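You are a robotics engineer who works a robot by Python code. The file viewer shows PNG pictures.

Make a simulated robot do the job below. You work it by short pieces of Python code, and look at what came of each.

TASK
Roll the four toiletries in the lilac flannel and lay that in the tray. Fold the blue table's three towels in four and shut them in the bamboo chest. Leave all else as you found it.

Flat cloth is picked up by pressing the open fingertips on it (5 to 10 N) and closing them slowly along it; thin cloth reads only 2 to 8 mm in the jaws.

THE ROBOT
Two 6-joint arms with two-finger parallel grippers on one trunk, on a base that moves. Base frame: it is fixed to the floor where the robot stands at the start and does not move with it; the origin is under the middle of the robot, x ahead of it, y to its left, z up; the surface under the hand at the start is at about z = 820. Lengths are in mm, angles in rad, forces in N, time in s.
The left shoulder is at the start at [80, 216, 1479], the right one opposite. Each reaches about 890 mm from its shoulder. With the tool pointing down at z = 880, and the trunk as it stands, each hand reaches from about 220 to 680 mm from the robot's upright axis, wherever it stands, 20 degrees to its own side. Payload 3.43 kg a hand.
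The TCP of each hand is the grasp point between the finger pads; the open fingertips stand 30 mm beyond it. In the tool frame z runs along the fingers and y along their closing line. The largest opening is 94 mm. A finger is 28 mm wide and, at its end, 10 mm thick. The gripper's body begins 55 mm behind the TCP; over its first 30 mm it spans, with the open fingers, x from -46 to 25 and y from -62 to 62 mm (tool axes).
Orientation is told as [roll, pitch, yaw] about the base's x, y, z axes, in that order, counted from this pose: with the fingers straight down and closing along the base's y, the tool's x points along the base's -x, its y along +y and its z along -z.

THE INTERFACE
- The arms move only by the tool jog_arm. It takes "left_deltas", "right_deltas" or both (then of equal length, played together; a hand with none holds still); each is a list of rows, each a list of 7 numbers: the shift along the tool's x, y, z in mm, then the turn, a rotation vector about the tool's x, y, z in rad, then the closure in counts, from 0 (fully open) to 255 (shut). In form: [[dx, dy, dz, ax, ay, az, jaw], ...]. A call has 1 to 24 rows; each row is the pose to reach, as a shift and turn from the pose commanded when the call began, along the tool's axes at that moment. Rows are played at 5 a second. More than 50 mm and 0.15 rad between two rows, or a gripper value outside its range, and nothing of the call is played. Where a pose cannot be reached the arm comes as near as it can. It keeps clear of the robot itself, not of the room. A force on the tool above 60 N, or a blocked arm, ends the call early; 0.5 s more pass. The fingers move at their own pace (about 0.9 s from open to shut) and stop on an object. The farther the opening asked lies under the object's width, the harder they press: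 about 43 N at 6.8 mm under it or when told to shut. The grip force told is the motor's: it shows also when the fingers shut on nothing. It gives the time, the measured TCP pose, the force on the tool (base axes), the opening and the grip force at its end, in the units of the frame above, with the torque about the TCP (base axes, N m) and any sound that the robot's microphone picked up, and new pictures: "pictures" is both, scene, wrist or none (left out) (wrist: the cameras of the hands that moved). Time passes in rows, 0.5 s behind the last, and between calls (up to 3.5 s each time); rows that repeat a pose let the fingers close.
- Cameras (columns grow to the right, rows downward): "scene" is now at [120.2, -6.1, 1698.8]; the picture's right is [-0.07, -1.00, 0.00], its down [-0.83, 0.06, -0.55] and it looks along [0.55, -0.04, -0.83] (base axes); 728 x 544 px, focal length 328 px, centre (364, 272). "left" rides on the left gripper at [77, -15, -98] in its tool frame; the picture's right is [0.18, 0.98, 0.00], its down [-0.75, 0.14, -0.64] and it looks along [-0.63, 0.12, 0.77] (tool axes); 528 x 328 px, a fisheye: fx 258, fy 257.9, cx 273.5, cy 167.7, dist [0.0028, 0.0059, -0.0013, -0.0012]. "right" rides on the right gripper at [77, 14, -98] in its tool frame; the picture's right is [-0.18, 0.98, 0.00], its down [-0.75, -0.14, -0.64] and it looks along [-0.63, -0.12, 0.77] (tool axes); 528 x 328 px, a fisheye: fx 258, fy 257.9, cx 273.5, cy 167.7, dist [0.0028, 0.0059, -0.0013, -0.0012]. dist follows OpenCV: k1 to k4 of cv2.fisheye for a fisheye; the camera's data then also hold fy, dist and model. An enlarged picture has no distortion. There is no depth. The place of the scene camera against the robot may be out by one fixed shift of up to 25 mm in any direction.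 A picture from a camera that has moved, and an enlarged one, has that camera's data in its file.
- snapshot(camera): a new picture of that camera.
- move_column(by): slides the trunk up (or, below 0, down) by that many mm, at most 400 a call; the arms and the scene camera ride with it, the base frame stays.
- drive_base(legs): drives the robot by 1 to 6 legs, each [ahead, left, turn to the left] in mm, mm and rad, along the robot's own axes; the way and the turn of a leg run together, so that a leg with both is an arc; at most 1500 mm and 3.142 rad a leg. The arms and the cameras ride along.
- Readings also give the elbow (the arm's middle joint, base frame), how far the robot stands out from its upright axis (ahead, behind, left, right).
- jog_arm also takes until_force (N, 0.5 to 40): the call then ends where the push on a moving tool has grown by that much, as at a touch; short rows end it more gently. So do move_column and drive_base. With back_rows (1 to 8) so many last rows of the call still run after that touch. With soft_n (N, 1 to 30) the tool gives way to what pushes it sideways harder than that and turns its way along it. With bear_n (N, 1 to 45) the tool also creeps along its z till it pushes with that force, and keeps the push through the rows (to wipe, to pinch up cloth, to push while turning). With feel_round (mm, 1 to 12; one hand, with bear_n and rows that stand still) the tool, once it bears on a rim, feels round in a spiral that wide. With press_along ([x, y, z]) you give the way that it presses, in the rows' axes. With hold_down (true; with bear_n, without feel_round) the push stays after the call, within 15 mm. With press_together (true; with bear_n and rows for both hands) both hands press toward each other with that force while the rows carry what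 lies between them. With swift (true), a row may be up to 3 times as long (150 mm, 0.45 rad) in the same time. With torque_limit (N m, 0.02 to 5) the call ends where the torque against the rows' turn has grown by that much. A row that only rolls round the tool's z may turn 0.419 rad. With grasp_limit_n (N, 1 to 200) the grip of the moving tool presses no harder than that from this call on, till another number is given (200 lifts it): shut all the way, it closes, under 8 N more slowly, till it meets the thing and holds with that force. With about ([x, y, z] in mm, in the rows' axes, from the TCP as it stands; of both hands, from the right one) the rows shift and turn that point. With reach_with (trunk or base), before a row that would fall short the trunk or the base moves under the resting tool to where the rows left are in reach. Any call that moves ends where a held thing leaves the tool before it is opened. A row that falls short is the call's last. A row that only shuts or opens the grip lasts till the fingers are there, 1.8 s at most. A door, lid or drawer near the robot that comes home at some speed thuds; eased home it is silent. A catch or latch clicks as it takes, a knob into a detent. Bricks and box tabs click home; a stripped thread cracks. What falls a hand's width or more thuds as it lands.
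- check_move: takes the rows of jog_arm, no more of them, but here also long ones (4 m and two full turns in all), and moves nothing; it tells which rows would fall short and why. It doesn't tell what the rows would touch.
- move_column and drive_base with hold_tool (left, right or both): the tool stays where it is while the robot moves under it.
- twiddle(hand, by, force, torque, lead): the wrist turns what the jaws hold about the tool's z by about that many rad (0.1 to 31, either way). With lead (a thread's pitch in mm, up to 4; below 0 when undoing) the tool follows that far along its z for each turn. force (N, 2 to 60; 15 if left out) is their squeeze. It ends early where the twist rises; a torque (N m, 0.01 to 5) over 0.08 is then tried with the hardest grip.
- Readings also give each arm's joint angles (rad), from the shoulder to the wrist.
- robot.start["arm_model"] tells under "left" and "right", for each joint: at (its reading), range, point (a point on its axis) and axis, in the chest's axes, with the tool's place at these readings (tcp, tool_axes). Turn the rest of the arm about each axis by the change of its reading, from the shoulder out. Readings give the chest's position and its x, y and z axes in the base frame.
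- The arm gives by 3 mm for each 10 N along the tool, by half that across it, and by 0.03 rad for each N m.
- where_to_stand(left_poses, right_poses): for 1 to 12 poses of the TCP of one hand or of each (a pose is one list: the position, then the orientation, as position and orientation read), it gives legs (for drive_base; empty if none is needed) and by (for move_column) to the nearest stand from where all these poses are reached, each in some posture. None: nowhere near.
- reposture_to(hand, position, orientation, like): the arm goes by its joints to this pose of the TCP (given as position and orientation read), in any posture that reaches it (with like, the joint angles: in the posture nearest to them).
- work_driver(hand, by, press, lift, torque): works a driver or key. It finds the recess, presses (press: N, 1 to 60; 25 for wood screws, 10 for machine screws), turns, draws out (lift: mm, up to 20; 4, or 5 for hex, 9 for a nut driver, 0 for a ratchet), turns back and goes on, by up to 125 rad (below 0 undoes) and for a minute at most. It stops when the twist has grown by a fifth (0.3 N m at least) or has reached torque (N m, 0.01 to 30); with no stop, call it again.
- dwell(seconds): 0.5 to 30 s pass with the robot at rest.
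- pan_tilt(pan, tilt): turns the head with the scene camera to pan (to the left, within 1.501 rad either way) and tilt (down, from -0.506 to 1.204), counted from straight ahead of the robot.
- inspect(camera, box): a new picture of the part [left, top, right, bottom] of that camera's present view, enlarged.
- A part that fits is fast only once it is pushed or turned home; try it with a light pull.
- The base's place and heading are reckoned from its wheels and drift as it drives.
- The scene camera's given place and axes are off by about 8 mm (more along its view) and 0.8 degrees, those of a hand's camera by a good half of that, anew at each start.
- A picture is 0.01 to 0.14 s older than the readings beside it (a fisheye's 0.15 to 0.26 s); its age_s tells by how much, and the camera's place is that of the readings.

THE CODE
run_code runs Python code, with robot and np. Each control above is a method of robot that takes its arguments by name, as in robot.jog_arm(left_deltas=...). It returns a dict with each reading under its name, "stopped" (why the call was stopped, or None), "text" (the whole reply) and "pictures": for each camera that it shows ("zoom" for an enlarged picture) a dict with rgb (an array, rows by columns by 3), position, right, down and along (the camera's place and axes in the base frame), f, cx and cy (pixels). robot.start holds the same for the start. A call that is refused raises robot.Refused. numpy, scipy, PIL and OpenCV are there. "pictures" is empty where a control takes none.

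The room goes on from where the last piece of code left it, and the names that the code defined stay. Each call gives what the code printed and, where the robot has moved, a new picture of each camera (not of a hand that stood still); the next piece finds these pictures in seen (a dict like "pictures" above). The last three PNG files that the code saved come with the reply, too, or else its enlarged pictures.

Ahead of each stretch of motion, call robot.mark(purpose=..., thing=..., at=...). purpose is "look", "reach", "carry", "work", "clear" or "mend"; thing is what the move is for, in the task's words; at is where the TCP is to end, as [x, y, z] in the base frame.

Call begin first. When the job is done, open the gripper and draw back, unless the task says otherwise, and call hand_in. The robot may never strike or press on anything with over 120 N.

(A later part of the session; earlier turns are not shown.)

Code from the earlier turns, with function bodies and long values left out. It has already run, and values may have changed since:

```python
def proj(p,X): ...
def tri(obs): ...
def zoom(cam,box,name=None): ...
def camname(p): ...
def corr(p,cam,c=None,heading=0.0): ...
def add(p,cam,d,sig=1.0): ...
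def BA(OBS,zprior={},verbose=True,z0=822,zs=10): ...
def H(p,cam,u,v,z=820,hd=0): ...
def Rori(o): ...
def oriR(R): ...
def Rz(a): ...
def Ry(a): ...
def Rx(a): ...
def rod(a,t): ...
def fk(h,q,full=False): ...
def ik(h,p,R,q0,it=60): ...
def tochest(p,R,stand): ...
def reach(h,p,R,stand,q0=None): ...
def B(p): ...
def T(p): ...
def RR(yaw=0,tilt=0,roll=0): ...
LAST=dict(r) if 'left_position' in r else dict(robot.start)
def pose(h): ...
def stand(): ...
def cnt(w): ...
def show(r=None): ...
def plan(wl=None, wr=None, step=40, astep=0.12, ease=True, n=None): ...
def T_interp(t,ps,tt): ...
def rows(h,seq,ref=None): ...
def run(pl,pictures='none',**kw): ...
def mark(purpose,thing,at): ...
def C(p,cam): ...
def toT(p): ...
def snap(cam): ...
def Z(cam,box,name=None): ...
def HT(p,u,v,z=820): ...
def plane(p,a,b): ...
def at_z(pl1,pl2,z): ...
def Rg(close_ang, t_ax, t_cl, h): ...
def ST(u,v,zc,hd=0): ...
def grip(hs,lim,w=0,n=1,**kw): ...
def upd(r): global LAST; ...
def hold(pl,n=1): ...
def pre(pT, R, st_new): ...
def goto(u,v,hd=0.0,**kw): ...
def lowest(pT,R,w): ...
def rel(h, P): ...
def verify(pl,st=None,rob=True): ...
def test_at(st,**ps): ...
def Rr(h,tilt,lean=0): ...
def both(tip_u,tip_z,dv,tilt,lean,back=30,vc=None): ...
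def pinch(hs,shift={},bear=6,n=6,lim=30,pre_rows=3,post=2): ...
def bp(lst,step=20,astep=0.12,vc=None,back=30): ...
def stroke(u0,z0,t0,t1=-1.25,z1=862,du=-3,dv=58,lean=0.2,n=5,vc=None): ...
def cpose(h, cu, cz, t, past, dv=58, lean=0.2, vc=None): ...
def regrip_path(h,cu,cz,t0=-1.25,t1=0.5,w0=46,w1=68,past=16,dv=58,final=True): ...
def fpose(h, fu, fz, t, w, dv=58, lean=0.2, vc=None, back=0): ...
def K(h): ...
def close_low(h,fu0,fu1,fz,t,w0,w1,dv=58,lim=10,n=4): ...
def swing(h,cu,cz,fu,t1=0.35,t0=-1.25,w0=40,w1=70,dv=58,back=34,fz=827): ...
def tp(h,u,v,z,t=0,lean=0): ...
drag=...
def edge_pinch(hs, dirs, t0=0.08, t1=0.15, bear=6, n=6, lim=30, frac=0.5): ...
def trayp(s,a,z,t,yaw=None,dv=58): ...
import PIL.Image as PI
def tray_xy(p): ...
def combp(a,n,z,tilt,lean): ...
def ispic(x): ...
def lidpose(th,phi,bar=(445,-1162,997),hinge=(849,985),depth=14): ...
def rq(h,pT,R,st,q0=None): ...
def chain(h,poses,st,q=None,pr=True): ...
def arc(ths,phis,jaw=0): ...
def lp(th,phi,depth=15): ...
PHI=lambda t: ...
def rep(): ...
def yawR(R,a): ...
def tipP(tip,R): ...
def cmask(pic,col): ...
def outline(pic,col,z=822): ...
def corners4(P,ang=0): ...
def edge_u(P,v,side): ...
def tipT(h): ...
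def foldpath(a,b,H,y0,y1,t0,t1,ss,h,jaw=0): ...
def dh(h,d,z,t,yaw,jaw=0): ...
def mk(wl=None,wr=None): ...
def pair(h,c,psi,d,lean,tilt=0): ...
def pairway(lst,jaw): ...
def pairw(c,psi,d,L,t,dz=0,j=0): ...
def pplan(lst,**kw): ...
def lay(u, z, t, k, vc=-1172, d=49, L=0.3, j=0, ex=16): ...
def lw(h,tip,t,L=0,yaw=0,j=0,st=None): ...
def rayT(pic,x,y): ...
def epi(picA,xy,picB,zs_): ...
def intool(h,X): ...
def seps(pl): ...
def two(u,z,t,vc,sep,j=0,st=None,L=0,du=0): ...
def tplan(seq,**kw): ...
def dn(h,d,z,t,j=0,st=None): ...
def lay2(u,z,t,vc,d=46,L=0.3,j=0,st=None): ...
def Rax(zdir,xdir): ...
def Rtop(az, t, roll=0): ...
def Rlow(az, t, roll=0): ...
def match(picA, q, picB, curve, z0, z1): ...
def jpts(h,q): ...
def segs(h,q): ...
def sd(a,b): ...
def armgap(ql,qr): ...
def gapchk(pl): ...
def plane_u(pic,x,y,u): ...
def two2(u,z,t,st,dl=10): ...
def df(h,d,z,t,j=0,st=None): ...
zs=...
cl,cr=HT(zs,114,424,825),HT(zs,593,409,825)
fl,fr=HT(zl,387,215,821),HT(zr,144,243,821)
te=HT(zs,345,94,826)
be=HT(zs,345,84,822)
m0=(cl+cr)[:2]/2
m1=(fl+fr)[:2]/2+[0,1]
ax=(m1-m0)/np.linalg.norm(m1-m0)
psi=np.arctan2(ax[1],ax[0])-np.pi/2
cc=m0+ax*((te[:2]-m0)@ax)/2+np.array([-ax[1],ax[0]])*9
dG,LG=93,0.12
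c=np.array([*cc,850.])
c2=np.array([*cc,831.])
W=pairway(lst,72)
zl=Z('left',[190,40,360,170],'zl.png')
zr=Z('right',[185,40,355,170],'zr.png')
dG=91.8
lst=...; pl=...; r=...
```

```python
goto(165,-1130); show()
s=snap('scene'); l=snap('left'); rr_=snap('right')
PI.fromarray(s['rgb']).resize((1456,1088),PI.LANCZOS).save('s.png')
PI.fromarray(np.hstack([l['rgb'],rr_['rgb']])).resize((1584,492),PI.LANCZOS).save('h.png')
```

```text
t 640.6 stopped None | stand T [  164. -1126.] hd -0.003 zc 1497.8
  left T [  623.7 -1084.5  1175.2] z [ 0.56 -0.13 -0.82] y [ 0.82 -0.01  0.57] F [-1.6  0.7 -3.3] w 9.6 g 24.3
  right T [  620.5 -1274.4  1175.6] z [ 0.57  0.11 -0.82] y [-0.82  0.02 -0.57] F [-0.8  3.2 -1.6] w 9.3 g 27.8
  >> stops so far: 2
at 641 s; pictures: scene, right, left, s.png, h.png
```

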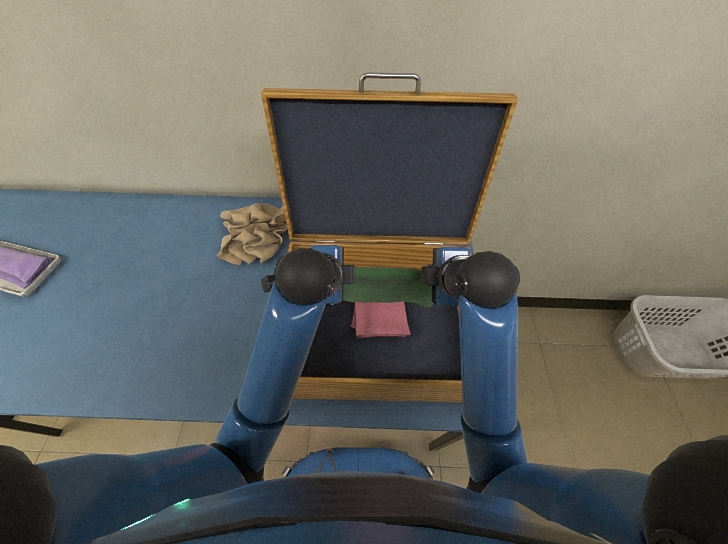

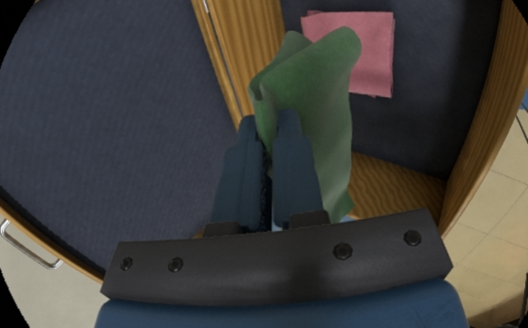

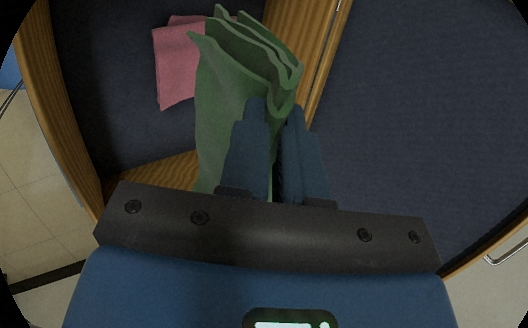

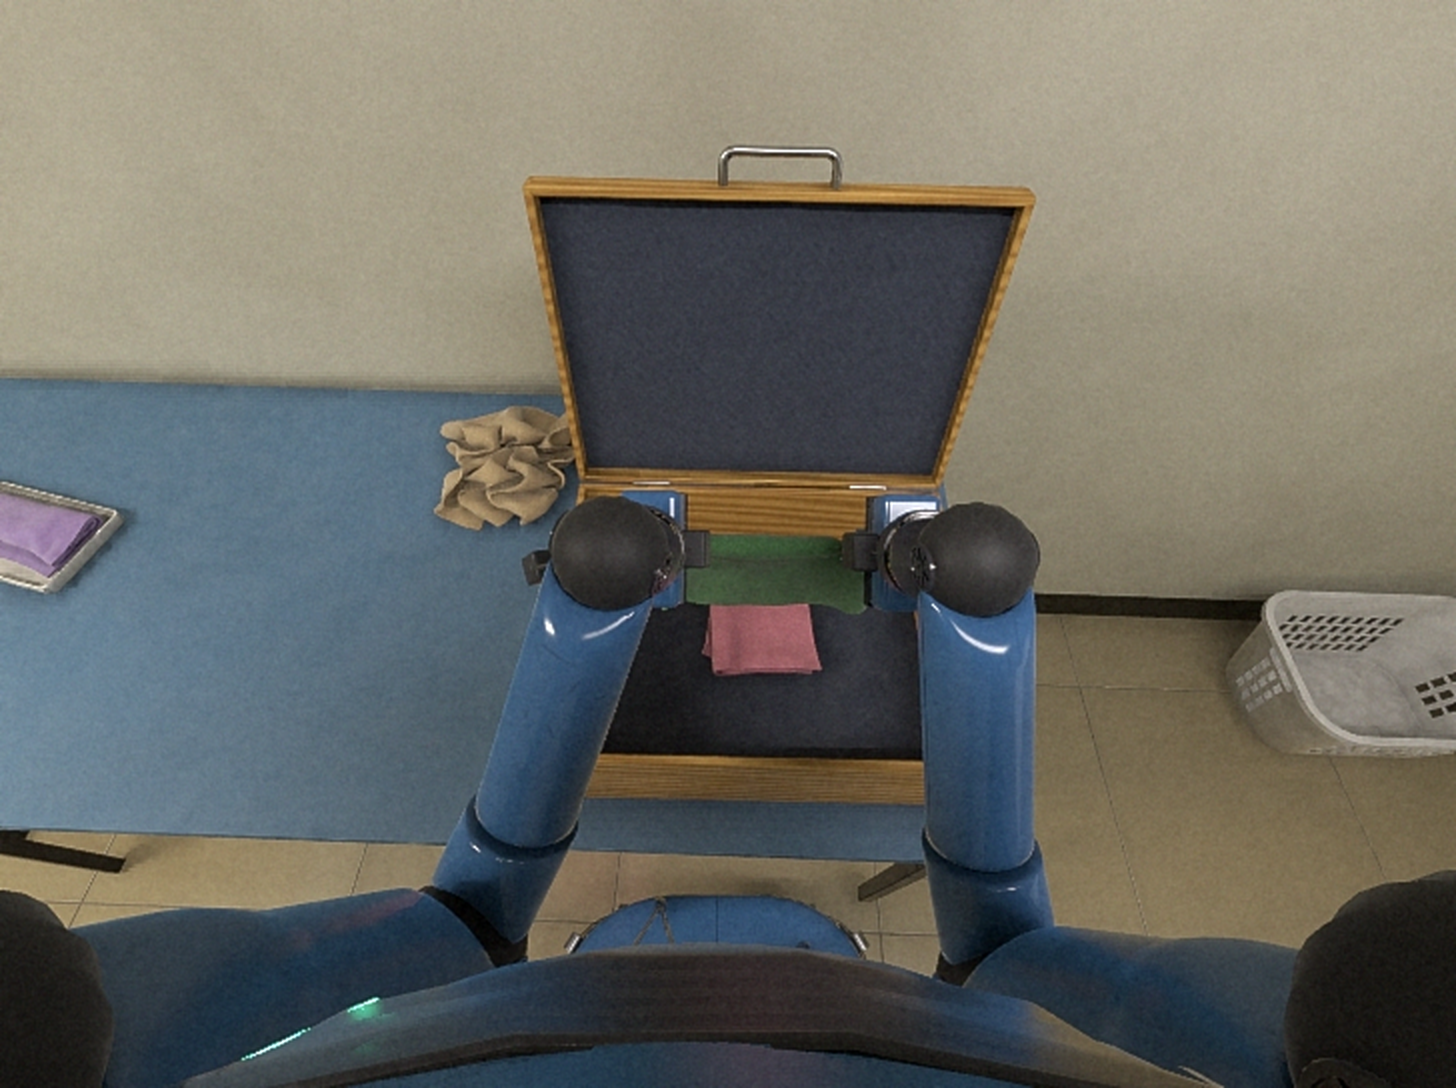

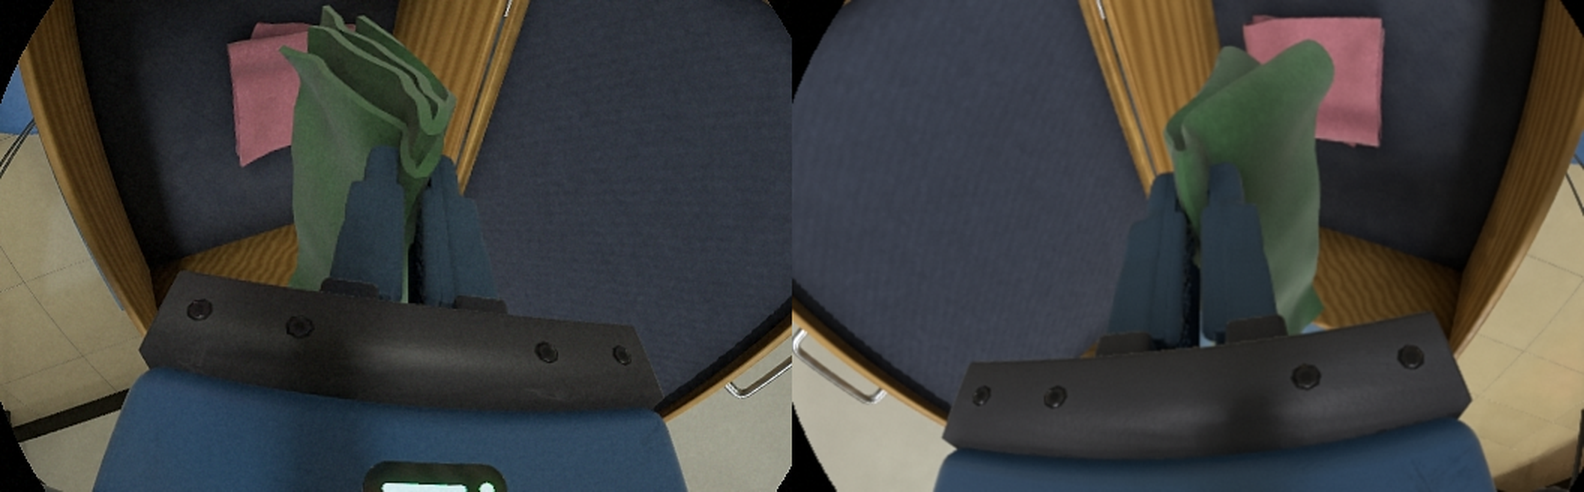

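```python
fr=HT(l,101,178,831); fl=HT(rr_,446,181,831); print('floor front R,L',np.round(fr),np.round(fl))
ra,rb=HT(s,300,377.5,997),HT(s,460,380,997); print('front inner rim',np.round(ra),np.round(rb),'yaw',np.arctan2(-(ra-rb)[0],(ra-rb)[1]))
print('hinge line',np.round(HT(s,290,242,997)),np.round(HT(s,472,246,997)),'handle',np.round(plane_u(s,390,74,930)))
print('pink near',np.round(HT(s,357,337,845)),np.round(HT(s,410.5,335.5,843)),'hands',np.round(HT(rr_,392,97,846)),np.round(HT(rr_,394,12,843)))
```

```text
floor front R,L [  474. -1411.   831.] [ 485. -942.  831.]
front inner rim [  472. -1006.   997.] [  469. -1347.   997.] yaw -0.00937289482000596
hinge line [ 837. -939.  997.] [  829. -1436.   997.] handle [  930. -1185.  1392.]
pink near [  625. -1124.   845.] [  631. -1274.   843.] hands [  627. -1119.   846.] [  629. -1268.   843.]
at 641 s; pictures: none, as the robot has not moved
```

```python
vv=-1179; ywc=-0.02
def lay3(u,z,t,d,L,j=0,st=None):
    o=np.array([-np.sin(ywc),np.cos(ywc)])*d
    return lw('left',[u+o[0],vv+o[1],z],t,L,ywc,j,st),lw('right',[u-o[0],vv-o[1],z],t,L,ywc,j,st)
seq=[(565,1085,-0.35,32),(525,1020,-0.15,26),(511,962,-0.02,18),(528,944,0.04,16),(555,916,0.13,18),(580,886,0.22,18),(598,865,0.3,16),(608,854,0.35,12)]
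W=[lay3(u,z,t,dG,LG,st=k) for u,z,t,k in seq]
mark('carry','green towel',W[-1][1][0])
pl=plan(wl=[w[0] for w in W],wr=[w[1] for w in W])
if verify(pl):
    r=run(hold(pl,1)); show()
    zq=Z('scene',[290,275,480,417],'zq.png')
```

```text
left 20 rows; margin 0.12 maxjump 0.13 bad [] q [-0.33  0.37  0.    0.99  0.22 -1.66 -1.25]
right 20 rows; margin 0.11 maxjump 0.12 bad [] q [-0.09  0.28  0.    1.13  0.16 -1.75 -1.44]
t 645.0 stopped None | stand T [  164. -1126.] hd -0.003 zc 1497.8
  left T [  619.3 -1085.1   882.2] z [-0.33 -0.12 -0.93] y [ 0.94 -0.02 -0.33] F [-2.8 -1.9  1.3] w 9.6 g 23.7
  right T [  616.6 -1275.4   882.3] z [-0.33  0.13 -0.93] y [-0.94  0.02  0.34] F [0.4 3.8 1.6] w 9.0 g 27.9
  >> stops so far: 2
at 645 s; pictures: scene, right, left, zq.png
```

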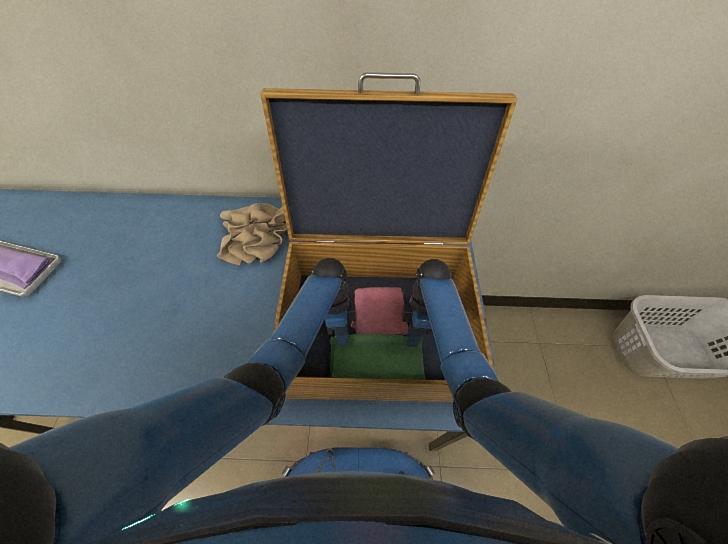

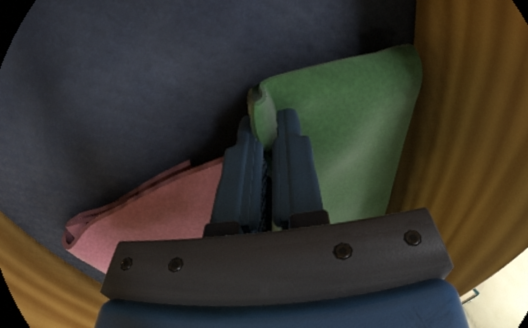

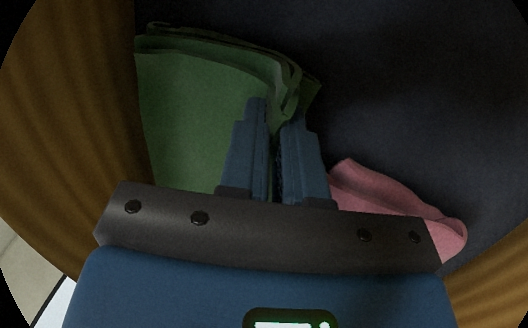

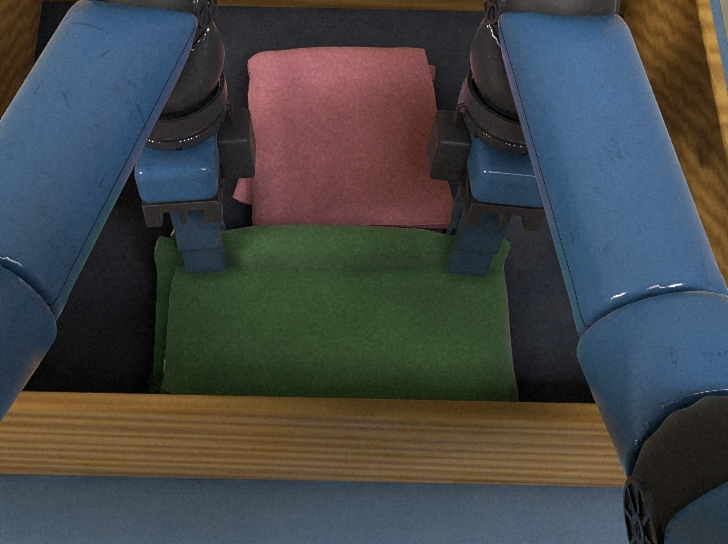

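```python
seq=[(611,855,0.35,0),(612,857,0.35,32),(612,858,0.35,32),(613,859,0.35,32),(620,874,0.32,32),(628,898,0.25,32),(630,930,0.12,36),(625,960,0.0,36)]
W=[lay3(u,z,t,dG,LG,j=j) for u,z,t,j in seq]
mark('clear','green towel',W[-1][1][0])
pl=mk([w[0] for w in W],[w[1] for w in W])
if verify(pl):
    r=run(hold(pl,1)); show()
    zq=Z('scene',[305,280,455,392],'zq.png'); zl=Z('left',[90,0,380,200],'zl.png'); zr=Z('right',[170,0,460,200],'zr.png')
```

```text
left 8 rows; margin 0.21 maxjump 0.24 bad [] q [-0.37  0.16  0.    1.68  0.12 -1.79 -1.19]
right 8 rows; margin 0.17 maxjump 0.23 bad [] q [-0.12  0.08  0.    1.78  0.12 -1.84 -1.4 ]
t 647.7 stopped None | stand T [  164. -1126.] hd -0.003 zc 1497.8
  left T [  627.7 -1084.    990.2] z [-0.01 -0.11 -0.99] y [ 1.   -0.02 -0.  ] F [-0.9  0.2 -0.6] w 35.6 g 0.1
  right T [  621.7 -1274.6   990.1] z [ 0.    0.12 -0.99] y [-1.    0.03  0.  ] F [0.9 0.7 0.5] w 36.0 g 0.1
  >> stops so far: 2
at 648 s; pictures: scene, right, left, zq.png, zl.png, zr.png
```

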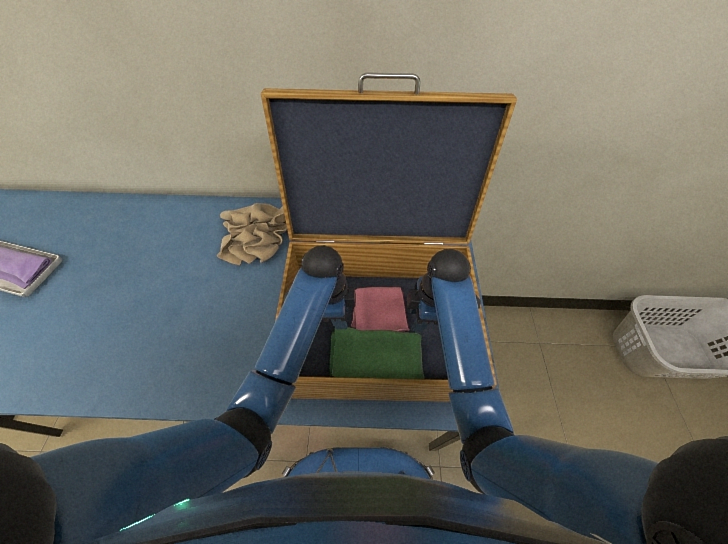

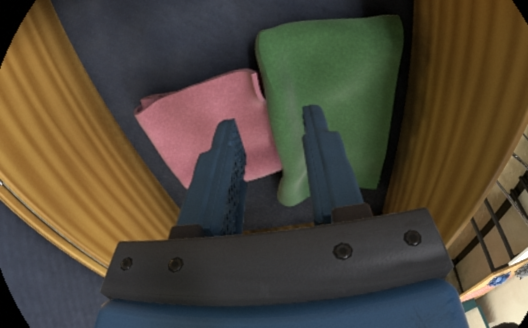

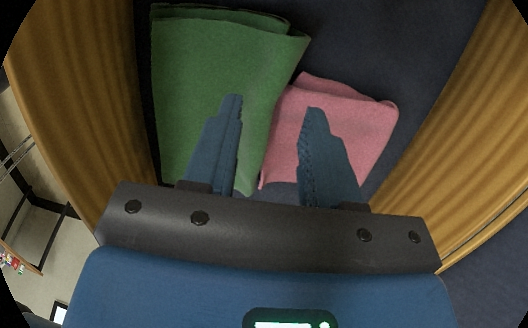

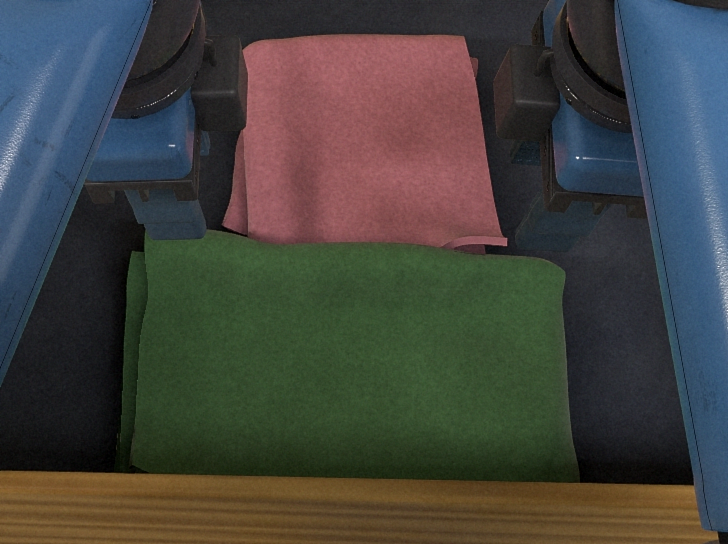

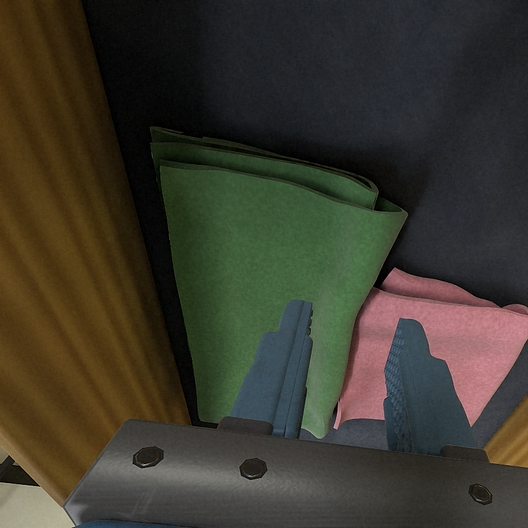

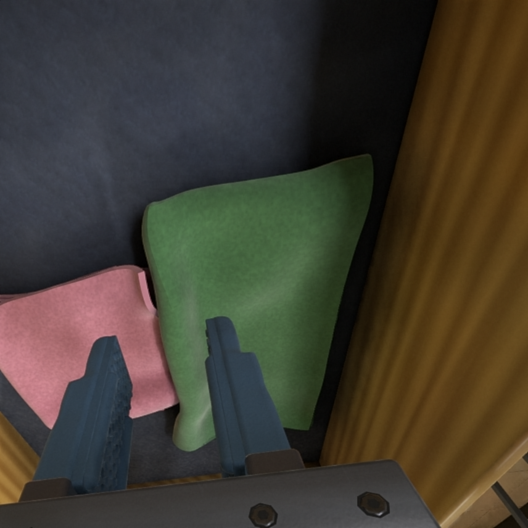

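```python
mark('reach','beige towel',[880,-680,880])
pl=plan(wl=[lw('left',[620,-1050,1040],-0.25,0.15,0,36),lw('left',[600,-930,1070],-0.4,0.2,0,36)],wr=[lw('right',[630,-1275,1040],-0.25,0.1,0,30),lw('right',[660,-1270,1065],-0.35,0,0,25)],step=35)
if verify(pl):
    r=run(pl); goto(280,-540); show()
s=snap('scene'); zb3=Z('scene',[385,215,495,300],'zb.png')
```

```text
left 8 rows; margin 0.16 maxjump 0.16 bad [] q [ 0.11 -0.15  0.    2.31  0.24 -1.78 -1.62]
right 8 rows; margin 0.13 maxjump 0.13 bad [] q [-0.21  0.06  0.    2.1  -0.07 -1.82 -1.39]
t 654.3 stopped None | stand T [ 281. -567.] hd 0.004 zc 1497.8
  left T [ 704.7 -360.3 1096.1] z [ 0.38 -0.2  -0.9 ] y [0.92 0.01 0.39] F [-1.4  0.5 -0.8] w 35.6 g 0.1
  right T [ 766.9 -705.7 1092.6] z [ 0.34 -0.   -0.94] y [-0.94 -0.   -0.34] F [ 0.2 -0.2  2.2] w 26.0 g 0.1
  >> stops so far: 2
at 654 s; pictures: scene, right, left, zb.png
```

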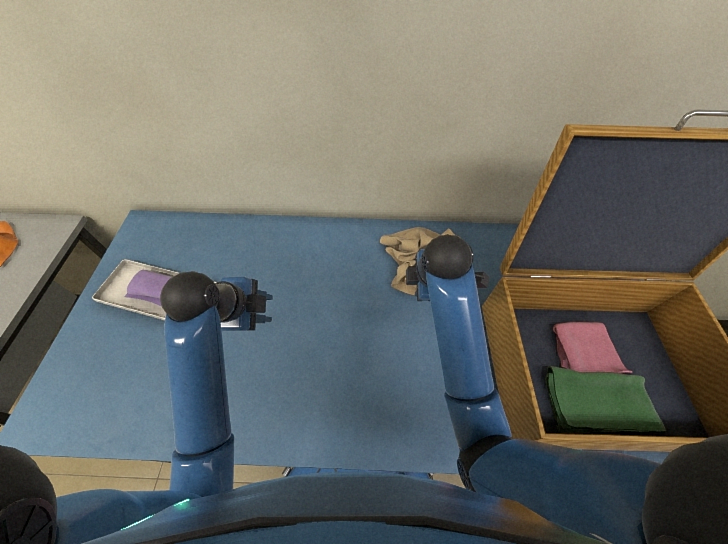

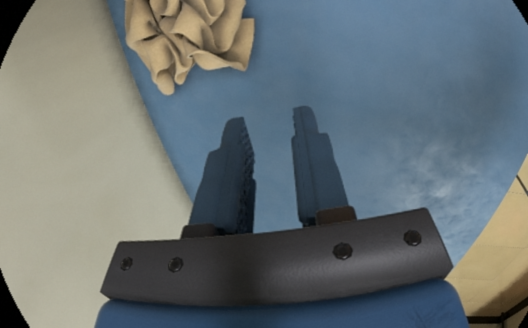

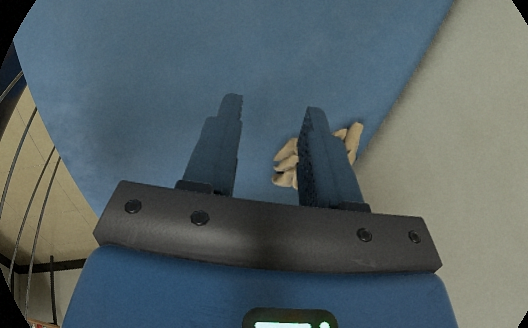

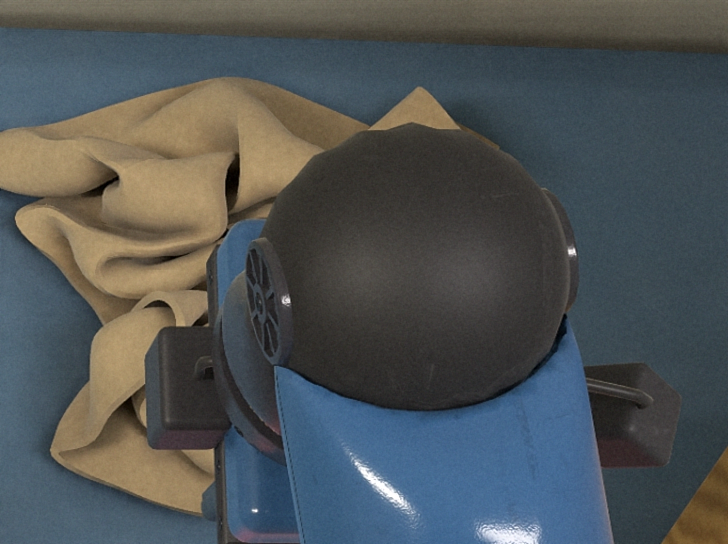

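```python
zr0=Z('right',[190,0,290,100])
rr_=snap('right'); cB=HT(rr_,254,19,822); eB=HT(rr_,246,70,822); print(np.round(cB),np.round(eB))
r=robot.move_column(by=-125); upd(r)
ed=(eB-cB)[:2]; ed/=np.linalg.norm(ed); yB=np.arctan2(ed[1],ed[0])-np.pi/2; print(yB)
inw=np.array([np.cos(yB),np.sin(yB)])
tipB=np.array([*(cB[:2]+19*ed+10*inw),865.])
pl=plan(wr=[lw('right',tipB,-0.08,0,yB,25)],step=30)
if verify(pl):
    r=run(hold(pl,1)); show()
    zr=Z('right',[170,10,370,210],'zr.png'); zl=Z('left',[250,90,400,200],'zl.png')
```

```text
[ 890. -742.  822.] [ 923. -661.  822.]
-0.38923513136308885
right 7 rows; margin 0.18 maxjump 0.17 bad [] q [-0.11  0.52  0.    1.24 -0.04 -1.69 -1.07]
t 658.5 stopped None | stand T [ 281. -567.] hd 0.004 zc 1373.1
  left T [ 704.5 -361.7  971.4] z [ 0.38 -0.2  -0.9 ] y [0.92 0.01 0.39] F [-1.9  1.   0. ] w 35.6 g 0.1
  right T [ 904.3 -727.6  894.1] z [ 0.07 -0.03 -1.  ] y [-0.92  0.38 -0.08] F [0.  1.1 0.8] w 26.0 g 0.1
  >> stops so far: 2
at 659 s; pictures: scene, right, left, zr.png, zl.png
```

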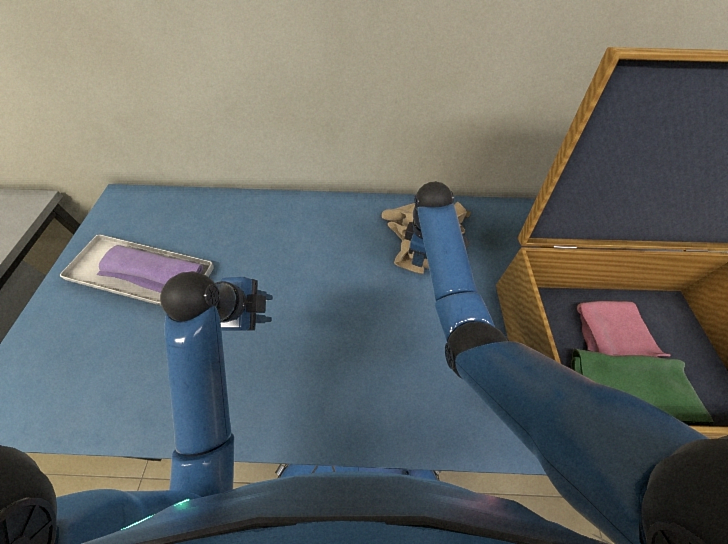

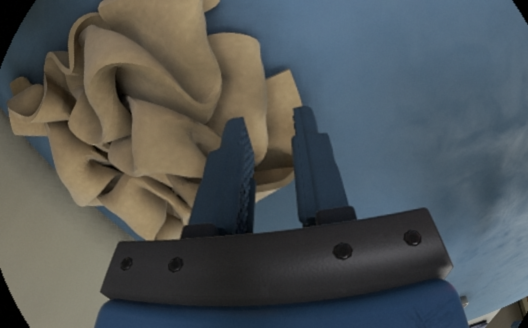

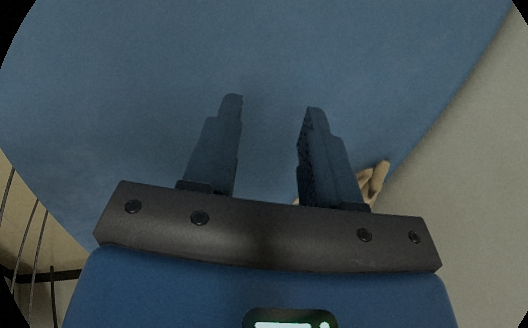

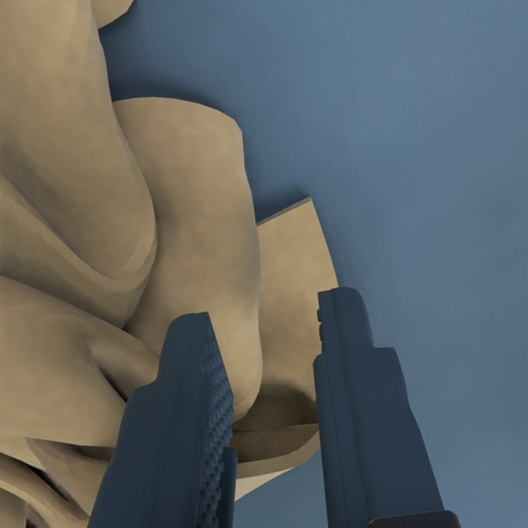

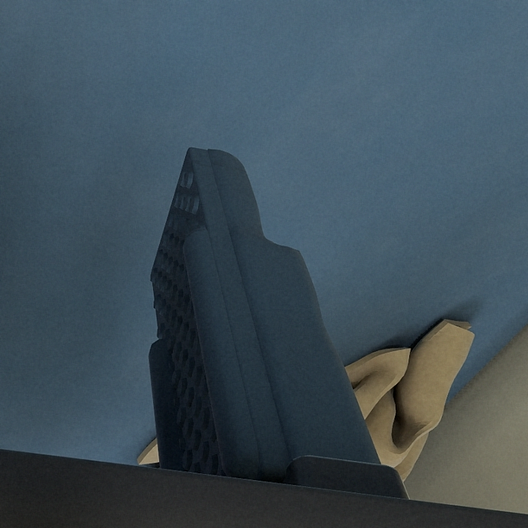

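```python
pc,e=tri([(zr,311,197),(rr_,254,19)]); print('corner',np.round(pc,1),np.round(e,1).tolist())
pl_,e=tri([(zr,241,130),(rr_,245.5,1)]); print('lobe tip?',np.round(pl_,1),np.round(e,1).tolist())
c0=HT(zr,311,197,821); e1=HT(zr,338,288,823); o1=HT(zr,257,226,822); print(np.round(c0,1),np.round(e1,1),np.round(o1,1))
ed=(e1-c0)[:2]; ed/=np.linalg.norm(ed); inw=np.array([ed[1],-ed[0]]); print(ed,inw,np.arctan2(inw[1],inw[0]))
for z in (826,835,845):
    print(z,[ (round(float((HT(zr,*q,z)-c0)[:2]@ed)),round(float((HT(zr,*q,z)-c0)[:2]@inw))) for q in [(243,140),(257,226),(259,300),(262,380)]])
zr2=Z('right',[225,40,315,130],'zr.png')
PI.fromarray(zr0['rgb']).save('zr0.png')
```

```text
corner [ 888.8 -743.2  821.7] [[-0.0, 4.9], [0.4, -0.8]]
lobe tip? [ 893.3 -771.3  828.9] [[-0.5, -2.2], [-0.1, 0.4]]
[ 888.2 -744.2  821. ] [ 895.  -715.5  823. ] [ 906.4 -745.6  822. ]
[0.23055087 0.97306027] [ 0.97306027 -0.23055087] -0.2326437624332704
826 [(-22, 12), (1, 17), (24, 25), (55, 35)]
835 [(-23, 10), (-1, 15), (20, 23), (49, 32)]
845 [(-25, 8), (-5, 13), (16, 20), (42, 29)]
at 659 s; pictures: zr.png, zr0.png
```

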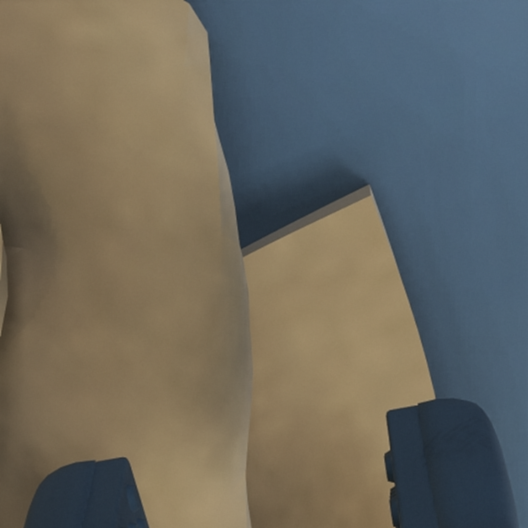

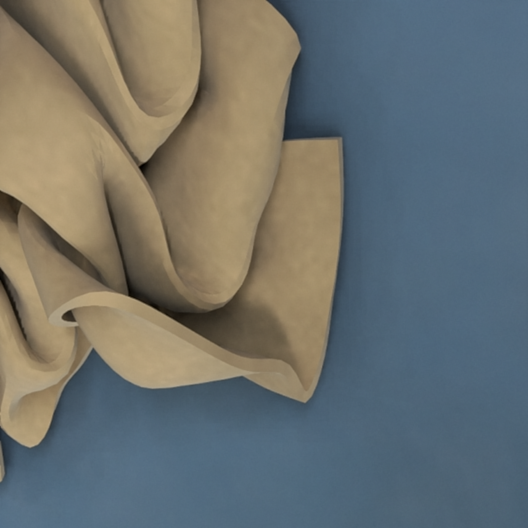

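```python
yB=np.arctan2(inw[1],inw[0])
t0=np.array([*(c0[:2]+22*ed-8*inw),826.])
mark('reach','beige towel',lw('right',t0,0,0,yB)[0])
pl=plan(wr=[lw('right',t0+[0,0,14],-0.02,0,yB,25,20),lw('right',t0,0,0,yB,25,8)])
if verify(pl):
    r=run(pl)
    drag({'right':np.array([*(-30*inw),0.])},n=4,bear=4); show()
    t1=tipT('right')
    r=run(mk(wr=[lw('right',t1+[0,0,6],-0.02,0,yB,25),lw('right',t1+[*(10*inw),10],-0.04,0,yB,25),lw('right',t1+[*(18*inw),10],-0.06,0,yB,25),lw('right',t1+[*(18*inw),10],-0.06,0,yB,25)])); show()
    zr=Z('right',[190,30,350,190],'zr.png')
```

```text
right 5 rows; margin 0.32 maxjump 0.08 bad [] q [-0.11  0.51  0.    1.14 -0.   -1.64 -1.22]
t 661.4 stopped None | stand T [ 281. -567.] hd 0.004 zc 1373.1
  left T [ 704.3 -361.7  971.4] z [ 0.38 -0.2  -0.9 ] y [0.92 0.01 0.39] F [-2.6  0.4  0. ] w 35.6 g 0.1
  right T [ 857.1 -713.8  854.1] z [ 0.01 -0.   -1.  ] y [-0.97  0.23 -0.01] F [ 1.2 -0.1  3.8] w 26.4 g 0.4
  >> stops so far: 2
t 663.2 stopped None | stand T [ 281. -567.] hd 0.004 zc 1373.1
  left T [ 704.6 -361.7  971.3] z [ 0.38 -0.2  -0.9 ] y [0.92 0.01 0.39] F [-2.6  0.2  0. ] w 35.6 g 0.1
  right T [ 873.3 -718.1  861.8] z [ 0.05 -0.01 -1.  ] y [-0.97  0.23 -0.05] F [0.7 0.9 1.8] w 26.0 g 0.0
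  >> stops so far: 2
at 663 s; pictures: scene, right, zr.png
```

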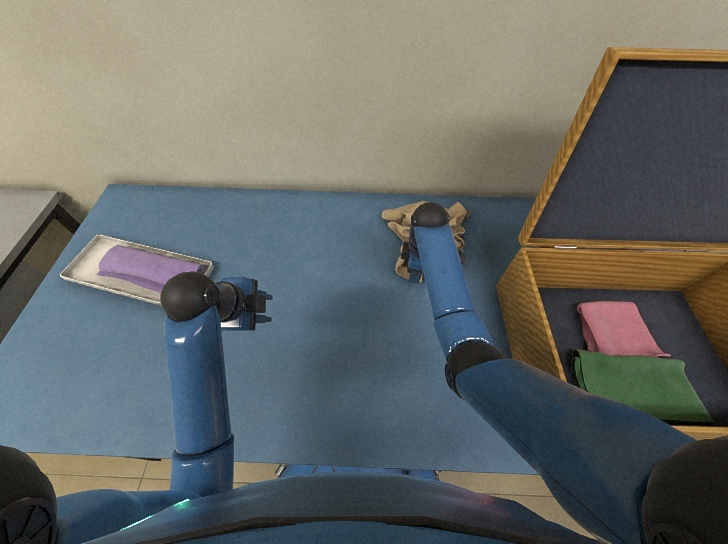

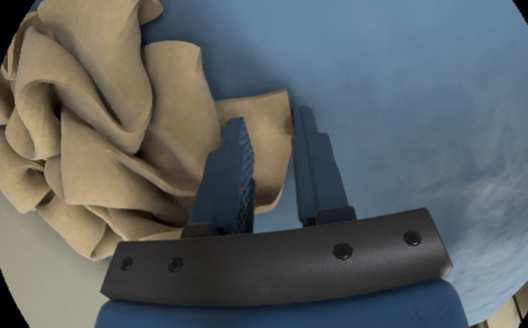

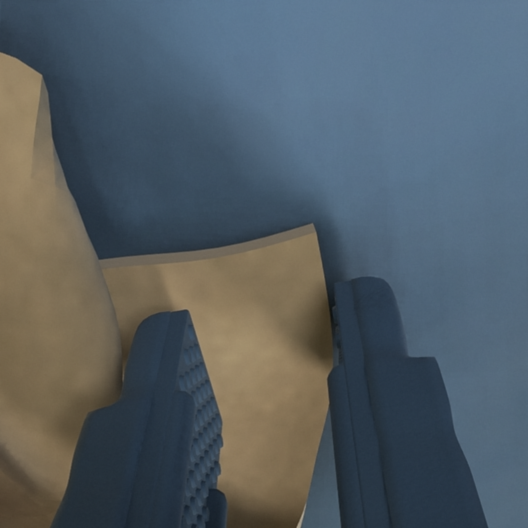

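```python
c0=HT(zr,314,224,821); e1=HT(zr,329,310,823); t1=tipT('right')
ed=(e1-c0)[:2]; ed/=np.linalg.norm(ed); inw2=np.array([ed[1],-ed[0]])
print(np.round(c0,1),np.round(e1,1),np.round(t1,1),'along',(t1-c0)[:2]@ed,'in',(t1-c0)[:2]@inw2,np.arctan2(inw2[1],inw2[0]))
yB=np.arctan2(inw2[1],inw2[0])
t0=np.array([*(c0[:2]+19*ed+10.8*inw2),825.])
r=run(mk(wr=[lw('right',t0+[0,0,4],-0.06,0,yB,25),lw('right',t0,-0.06,0,yB,25)]))
mark('work','beige towel',lw('right',t0,0,0,yB)[0])
edge_pinch(['right'],{'right':-inw2},t0=0.06,t1=0.12); show()
zr=Z('right',[190,30,350,190],'zr.png')
```

```text
[ 860.6 -735.9  821. ] [ 864.2 -718.8  823. ] [ 874.8 -718.5  831.8] along 19.961440928063904 in 10.279929676223258 -0.20749622643520368
t 666.9 stopped None | stand T [ 281. -567.] hd 0.004 zc 1373.1
  left T [ 704.3 -361.8  971.5] z [ 0.38 -0.2  -0.9 ] y [0.92 0.01 0.39] F [-2.7  0.3 -0.2] w 35.6 g 0.1
  right T [ 883.4 -721.5  853.3] z [ 0.12 -0.02 -0.99] y [-0.97  0.21 -0.12] F [-0.2  0.8  4.4] w 0.0 g 8.7
  >> stops so far: 2
at 667 s; pictures: scene, right, zr.png
```

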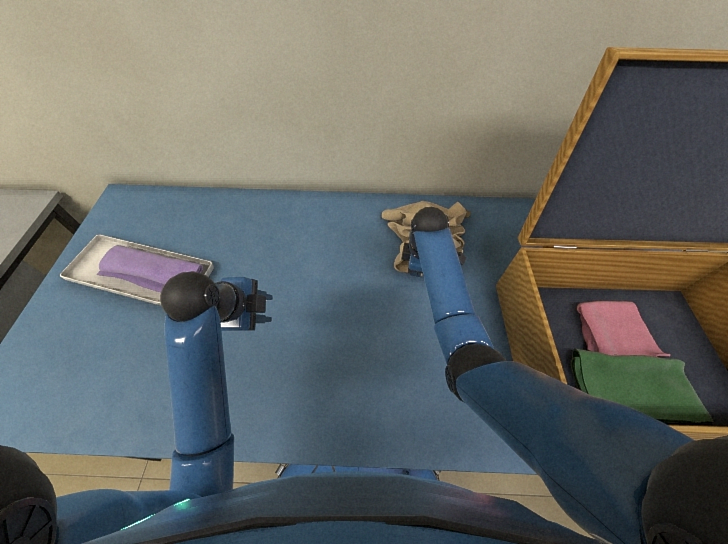

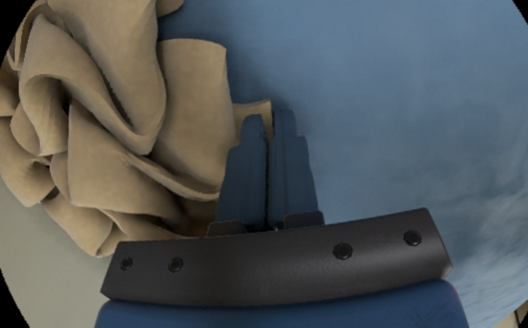

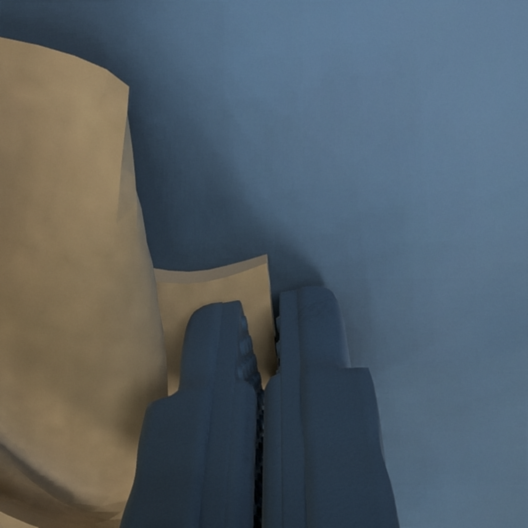

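```python
t1=tipT('right'); mark('mend','beige towel',lw('right',t1,0,0,yB)[0])
r=run(mk(wr=[lw('right',t1+[0,0,1.5],0.0,0,yB,0),lw('right',t1+[0,0,1.5],0.03,0,yB,0)]))
drag({'right':np.array([*(-30*inw2),0.])},n=4,bear=4); show()
t1=tipT('right')
r=run(mk(wr=[lw('right',t1+[0,0,7],0,0,yB,0),lw('right',t1+[*(6*inw2),9],-0.03,0,yB,25),lw('right',t1+[*(11*inw2),9],-0.035,0,yB,25),lw('right',t1+[*(11*inw2),9],-0.035,0,yB,25),lw('right',t1+[*(11*inw2),9],-0.035,0,yB,25)])); show()
zr=Z('right',[190,30,350,190],'zr.png')
```

```text
t 669.5 stopped None | stand T [ 281. -567.] hd 0.004 zc 1373.1
  left T [ 704.4 -361.6  971.4] z [ 0.38 -0.2  -0.9 ] y [0.92 0.01 0.39] F [-1.9  1.  -1. ] w 35.6 g 0.1
  right T [ 859.  -716.3  854.1] z [-0.03  0.01 -1.  ] y [-0.98  0.2   0.03] F [2.8 2.1 2.3] w 0.0 g 9.3
  >> stops so far: 2
t 670.6 stopped None | stand T [ 281. -567.] hd 0.004 zc 1373.1
  left T [ 704.6 -361.8  971.4] z [ 0.38 -0.2  -0.9 ] y [0.92 0.01 0.39] F [-2.1  0.6 -0.8] w 35.6 g 0.1
  right T [ 867.4 -718.1  861.5] z [ 0.03 -0.01 -1.  ] y [-0.98  0.2  -0.03] F [0.5 2.5 0.8] w 25.1 g 0.0
  >> stops so far: 2
at 671 s; pictures: scene, right, zr.png
```

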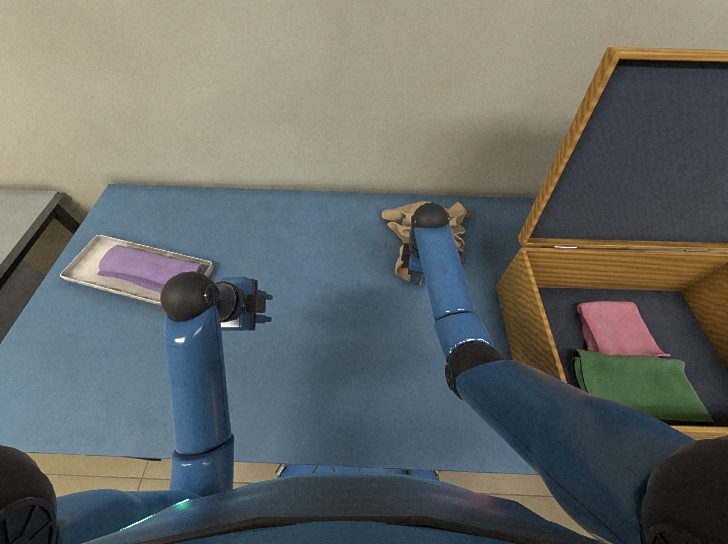

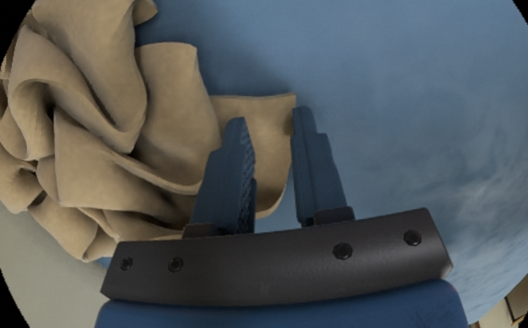

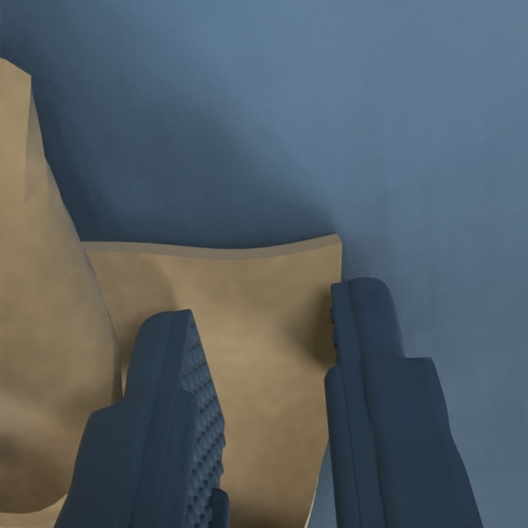

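```python
c0=HT(zr,339,235,821); e1=HT(zr,328,440,823); t1=tipT('right')
ed=(e1-c0)[:2]; ed/=np.linalg.norm(ed); inw2=np.array([ed[1],-ed[0]]); yB=np.arctan2(inw2[1],inw2[0])
print(np.round(c0,1),np.round(e1,1),'along',(t1-c0)[:2]@ed,'in',(t1-c0)[:2]@inw2,yB)
t0=np.array([*(c0[:2]+20*ed+15*inw2),825.5])
r=run(mk(wr=[lw('right',t0+[0,0,4],-0.015,0,yB,25),lw('right',t0,-0.015,0,yB,25)]))
pinch(['right'],bear=7,n=6,pre_rows=3); show()
zr=Z('right',[190,30,350,190],'zr.png')
```

```text
[ 850.7 -732.5  821. ] [ 869.2 -687.3  823. ] along 19.718154012684487 in 10.96644128195998 -0.3884909982982485
Traceback (most recent call last):
  File "code231", line 6, in <module>
    r=run(mk(wr=[lw('right',t0+[0,0,4],-0.015,0,yB,25),lw('right',t0,-0.015,0,yB,25)]))
  File "code9", line 77, in run
    r=upd(robot.jog_arm(**args,**kw))
          ~~~~~~~~~~~~~^^^^^^^^^^^^^
Refused: row 1 steps farther than a row can; nothing moved
at 671 s; pictures: scene
```

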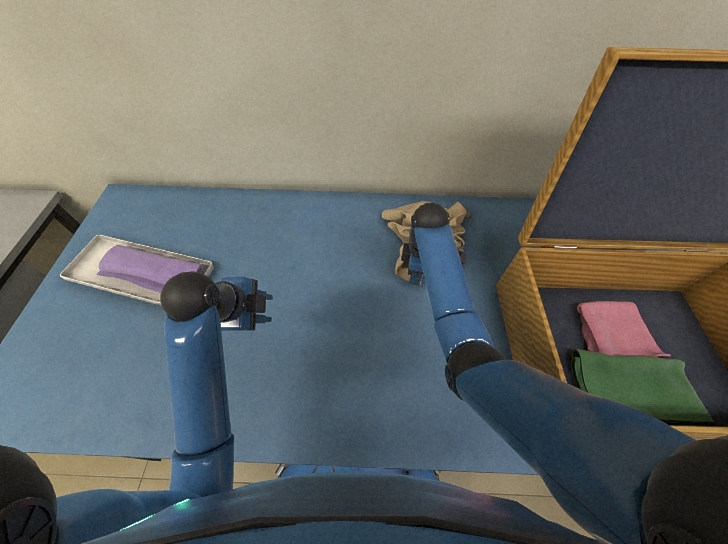

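```python
r=run(mk(wr=[lw('right',t0+[0,0,6],-0.025,0,(yB-0.207)/2,25),lw('right',t0+[0,0,4],-0.015,0,yB,25),lw('right',t0,-0.015,0,yB,25)]))
pinch(['right'],bear=7,n=6,pre_rows=3); show()
zr=Z('right',[190,30,350,190],'zr.png')
```

```text
t 674.1 stopped stopped in row 8 (right hand): the held thing left the tool; the commanded pose is now the measured one | stand T [ 281. -567.] hd 0.004 zc 1373.0
  left T [ 704.6 -361.7  971.3] z [ 0.38 -0.2  -0.9 ] y [0.92 0.01 0.39] F [-2.4 -0.2 -0.3] w 35.6 g 0.1
  right T [ 872.5 -719.   854.4] z [ 0.02 -0.01 -1.  ] y [-0.92  0.38 -0.02] F [0.1 0.2 4.2] w 4.0 g 0.0
  >> stops so far: 2
  >> stopped in row 8 (right hand): the held thing left the tool; the commanded pose is now the measured one
at 674 s; pictures: scene, right, zr.png
```

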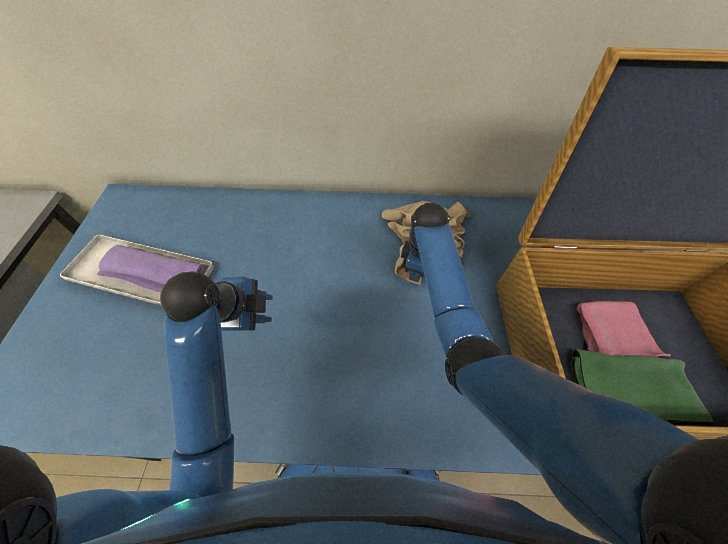

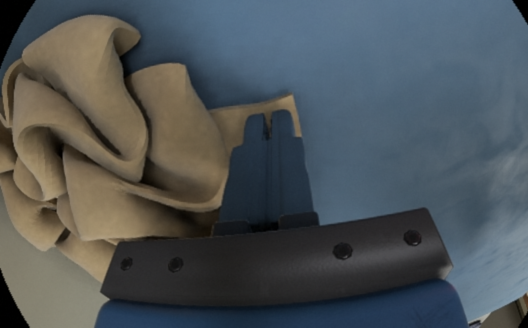

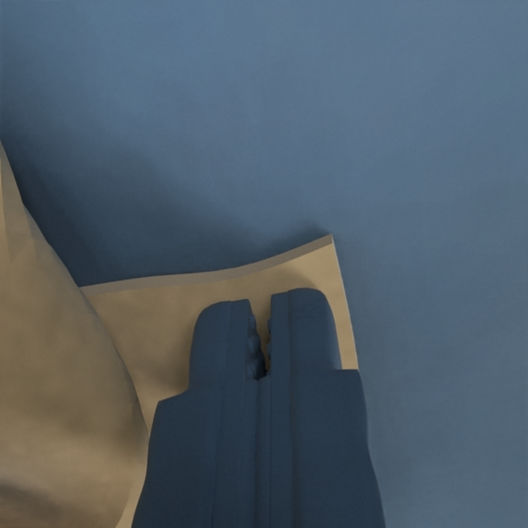

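```python
drag({'right':np.array([*(-34*inw2),0.])},n=4,bear=4,pre_rows=1); show()
t1=tipT('right')
r=run(mk(wr=[lw('right',t1+[0,0,7],0,0,yB,4),lw('right',t1+[*(6*inw2),10],-0.015,0,yB,44),lw('right',t1+[*(9*inw2),10],-0.015,0,yB,44),lw('right',t1+[*(9*inw2),10],-0.015,0,yB,44),lw('right',t1+[*(9*inw2),10],-0.015,0,yB,44)])); show()
zr=Z('right',[170,30,370,190],'zr.png')
```

```text
t 676.0 stopped None | stand T [ 281. -567.] hd 0.004 zc 1373.1
  left T [ 704.4 -361.7  971.5] z [ 0.38 -0.2  -0.9 ] y [0.92 0.01 0.39] F [-2.4 -0.1 -0.3] w 35.6 g 0.0
  right T [ 841.8 -706.2  854. ] z [ 0.02 -0.01 -1.  ] y [-0.92  0.38 -0.02] F [ 1.8 -0.8  4.5] w 0.0 g 33.2
  >> stops so far: 2
t 677.1 stopped None | stand T [ 281. -567.] hd 0.004 zc 1373.1
  left T [ 704.8 -361.7  971.3] z [ 0.38 -0.2  -0.9 ] y [0.92 0.01 0.39] F [-2.3 -0.1 -0.4] w 35.6 g 0.2
  right T [ 850.2 -709.6  862.2] z [ 0.01 -0.01 -1.  ] y [-0.93  0.38 -0.01] F [1.1 2.2 0.3] w 44.3 g 0.0
  >> stops so far: 2
at 677 s; pictures: scene, right, zr.png
```

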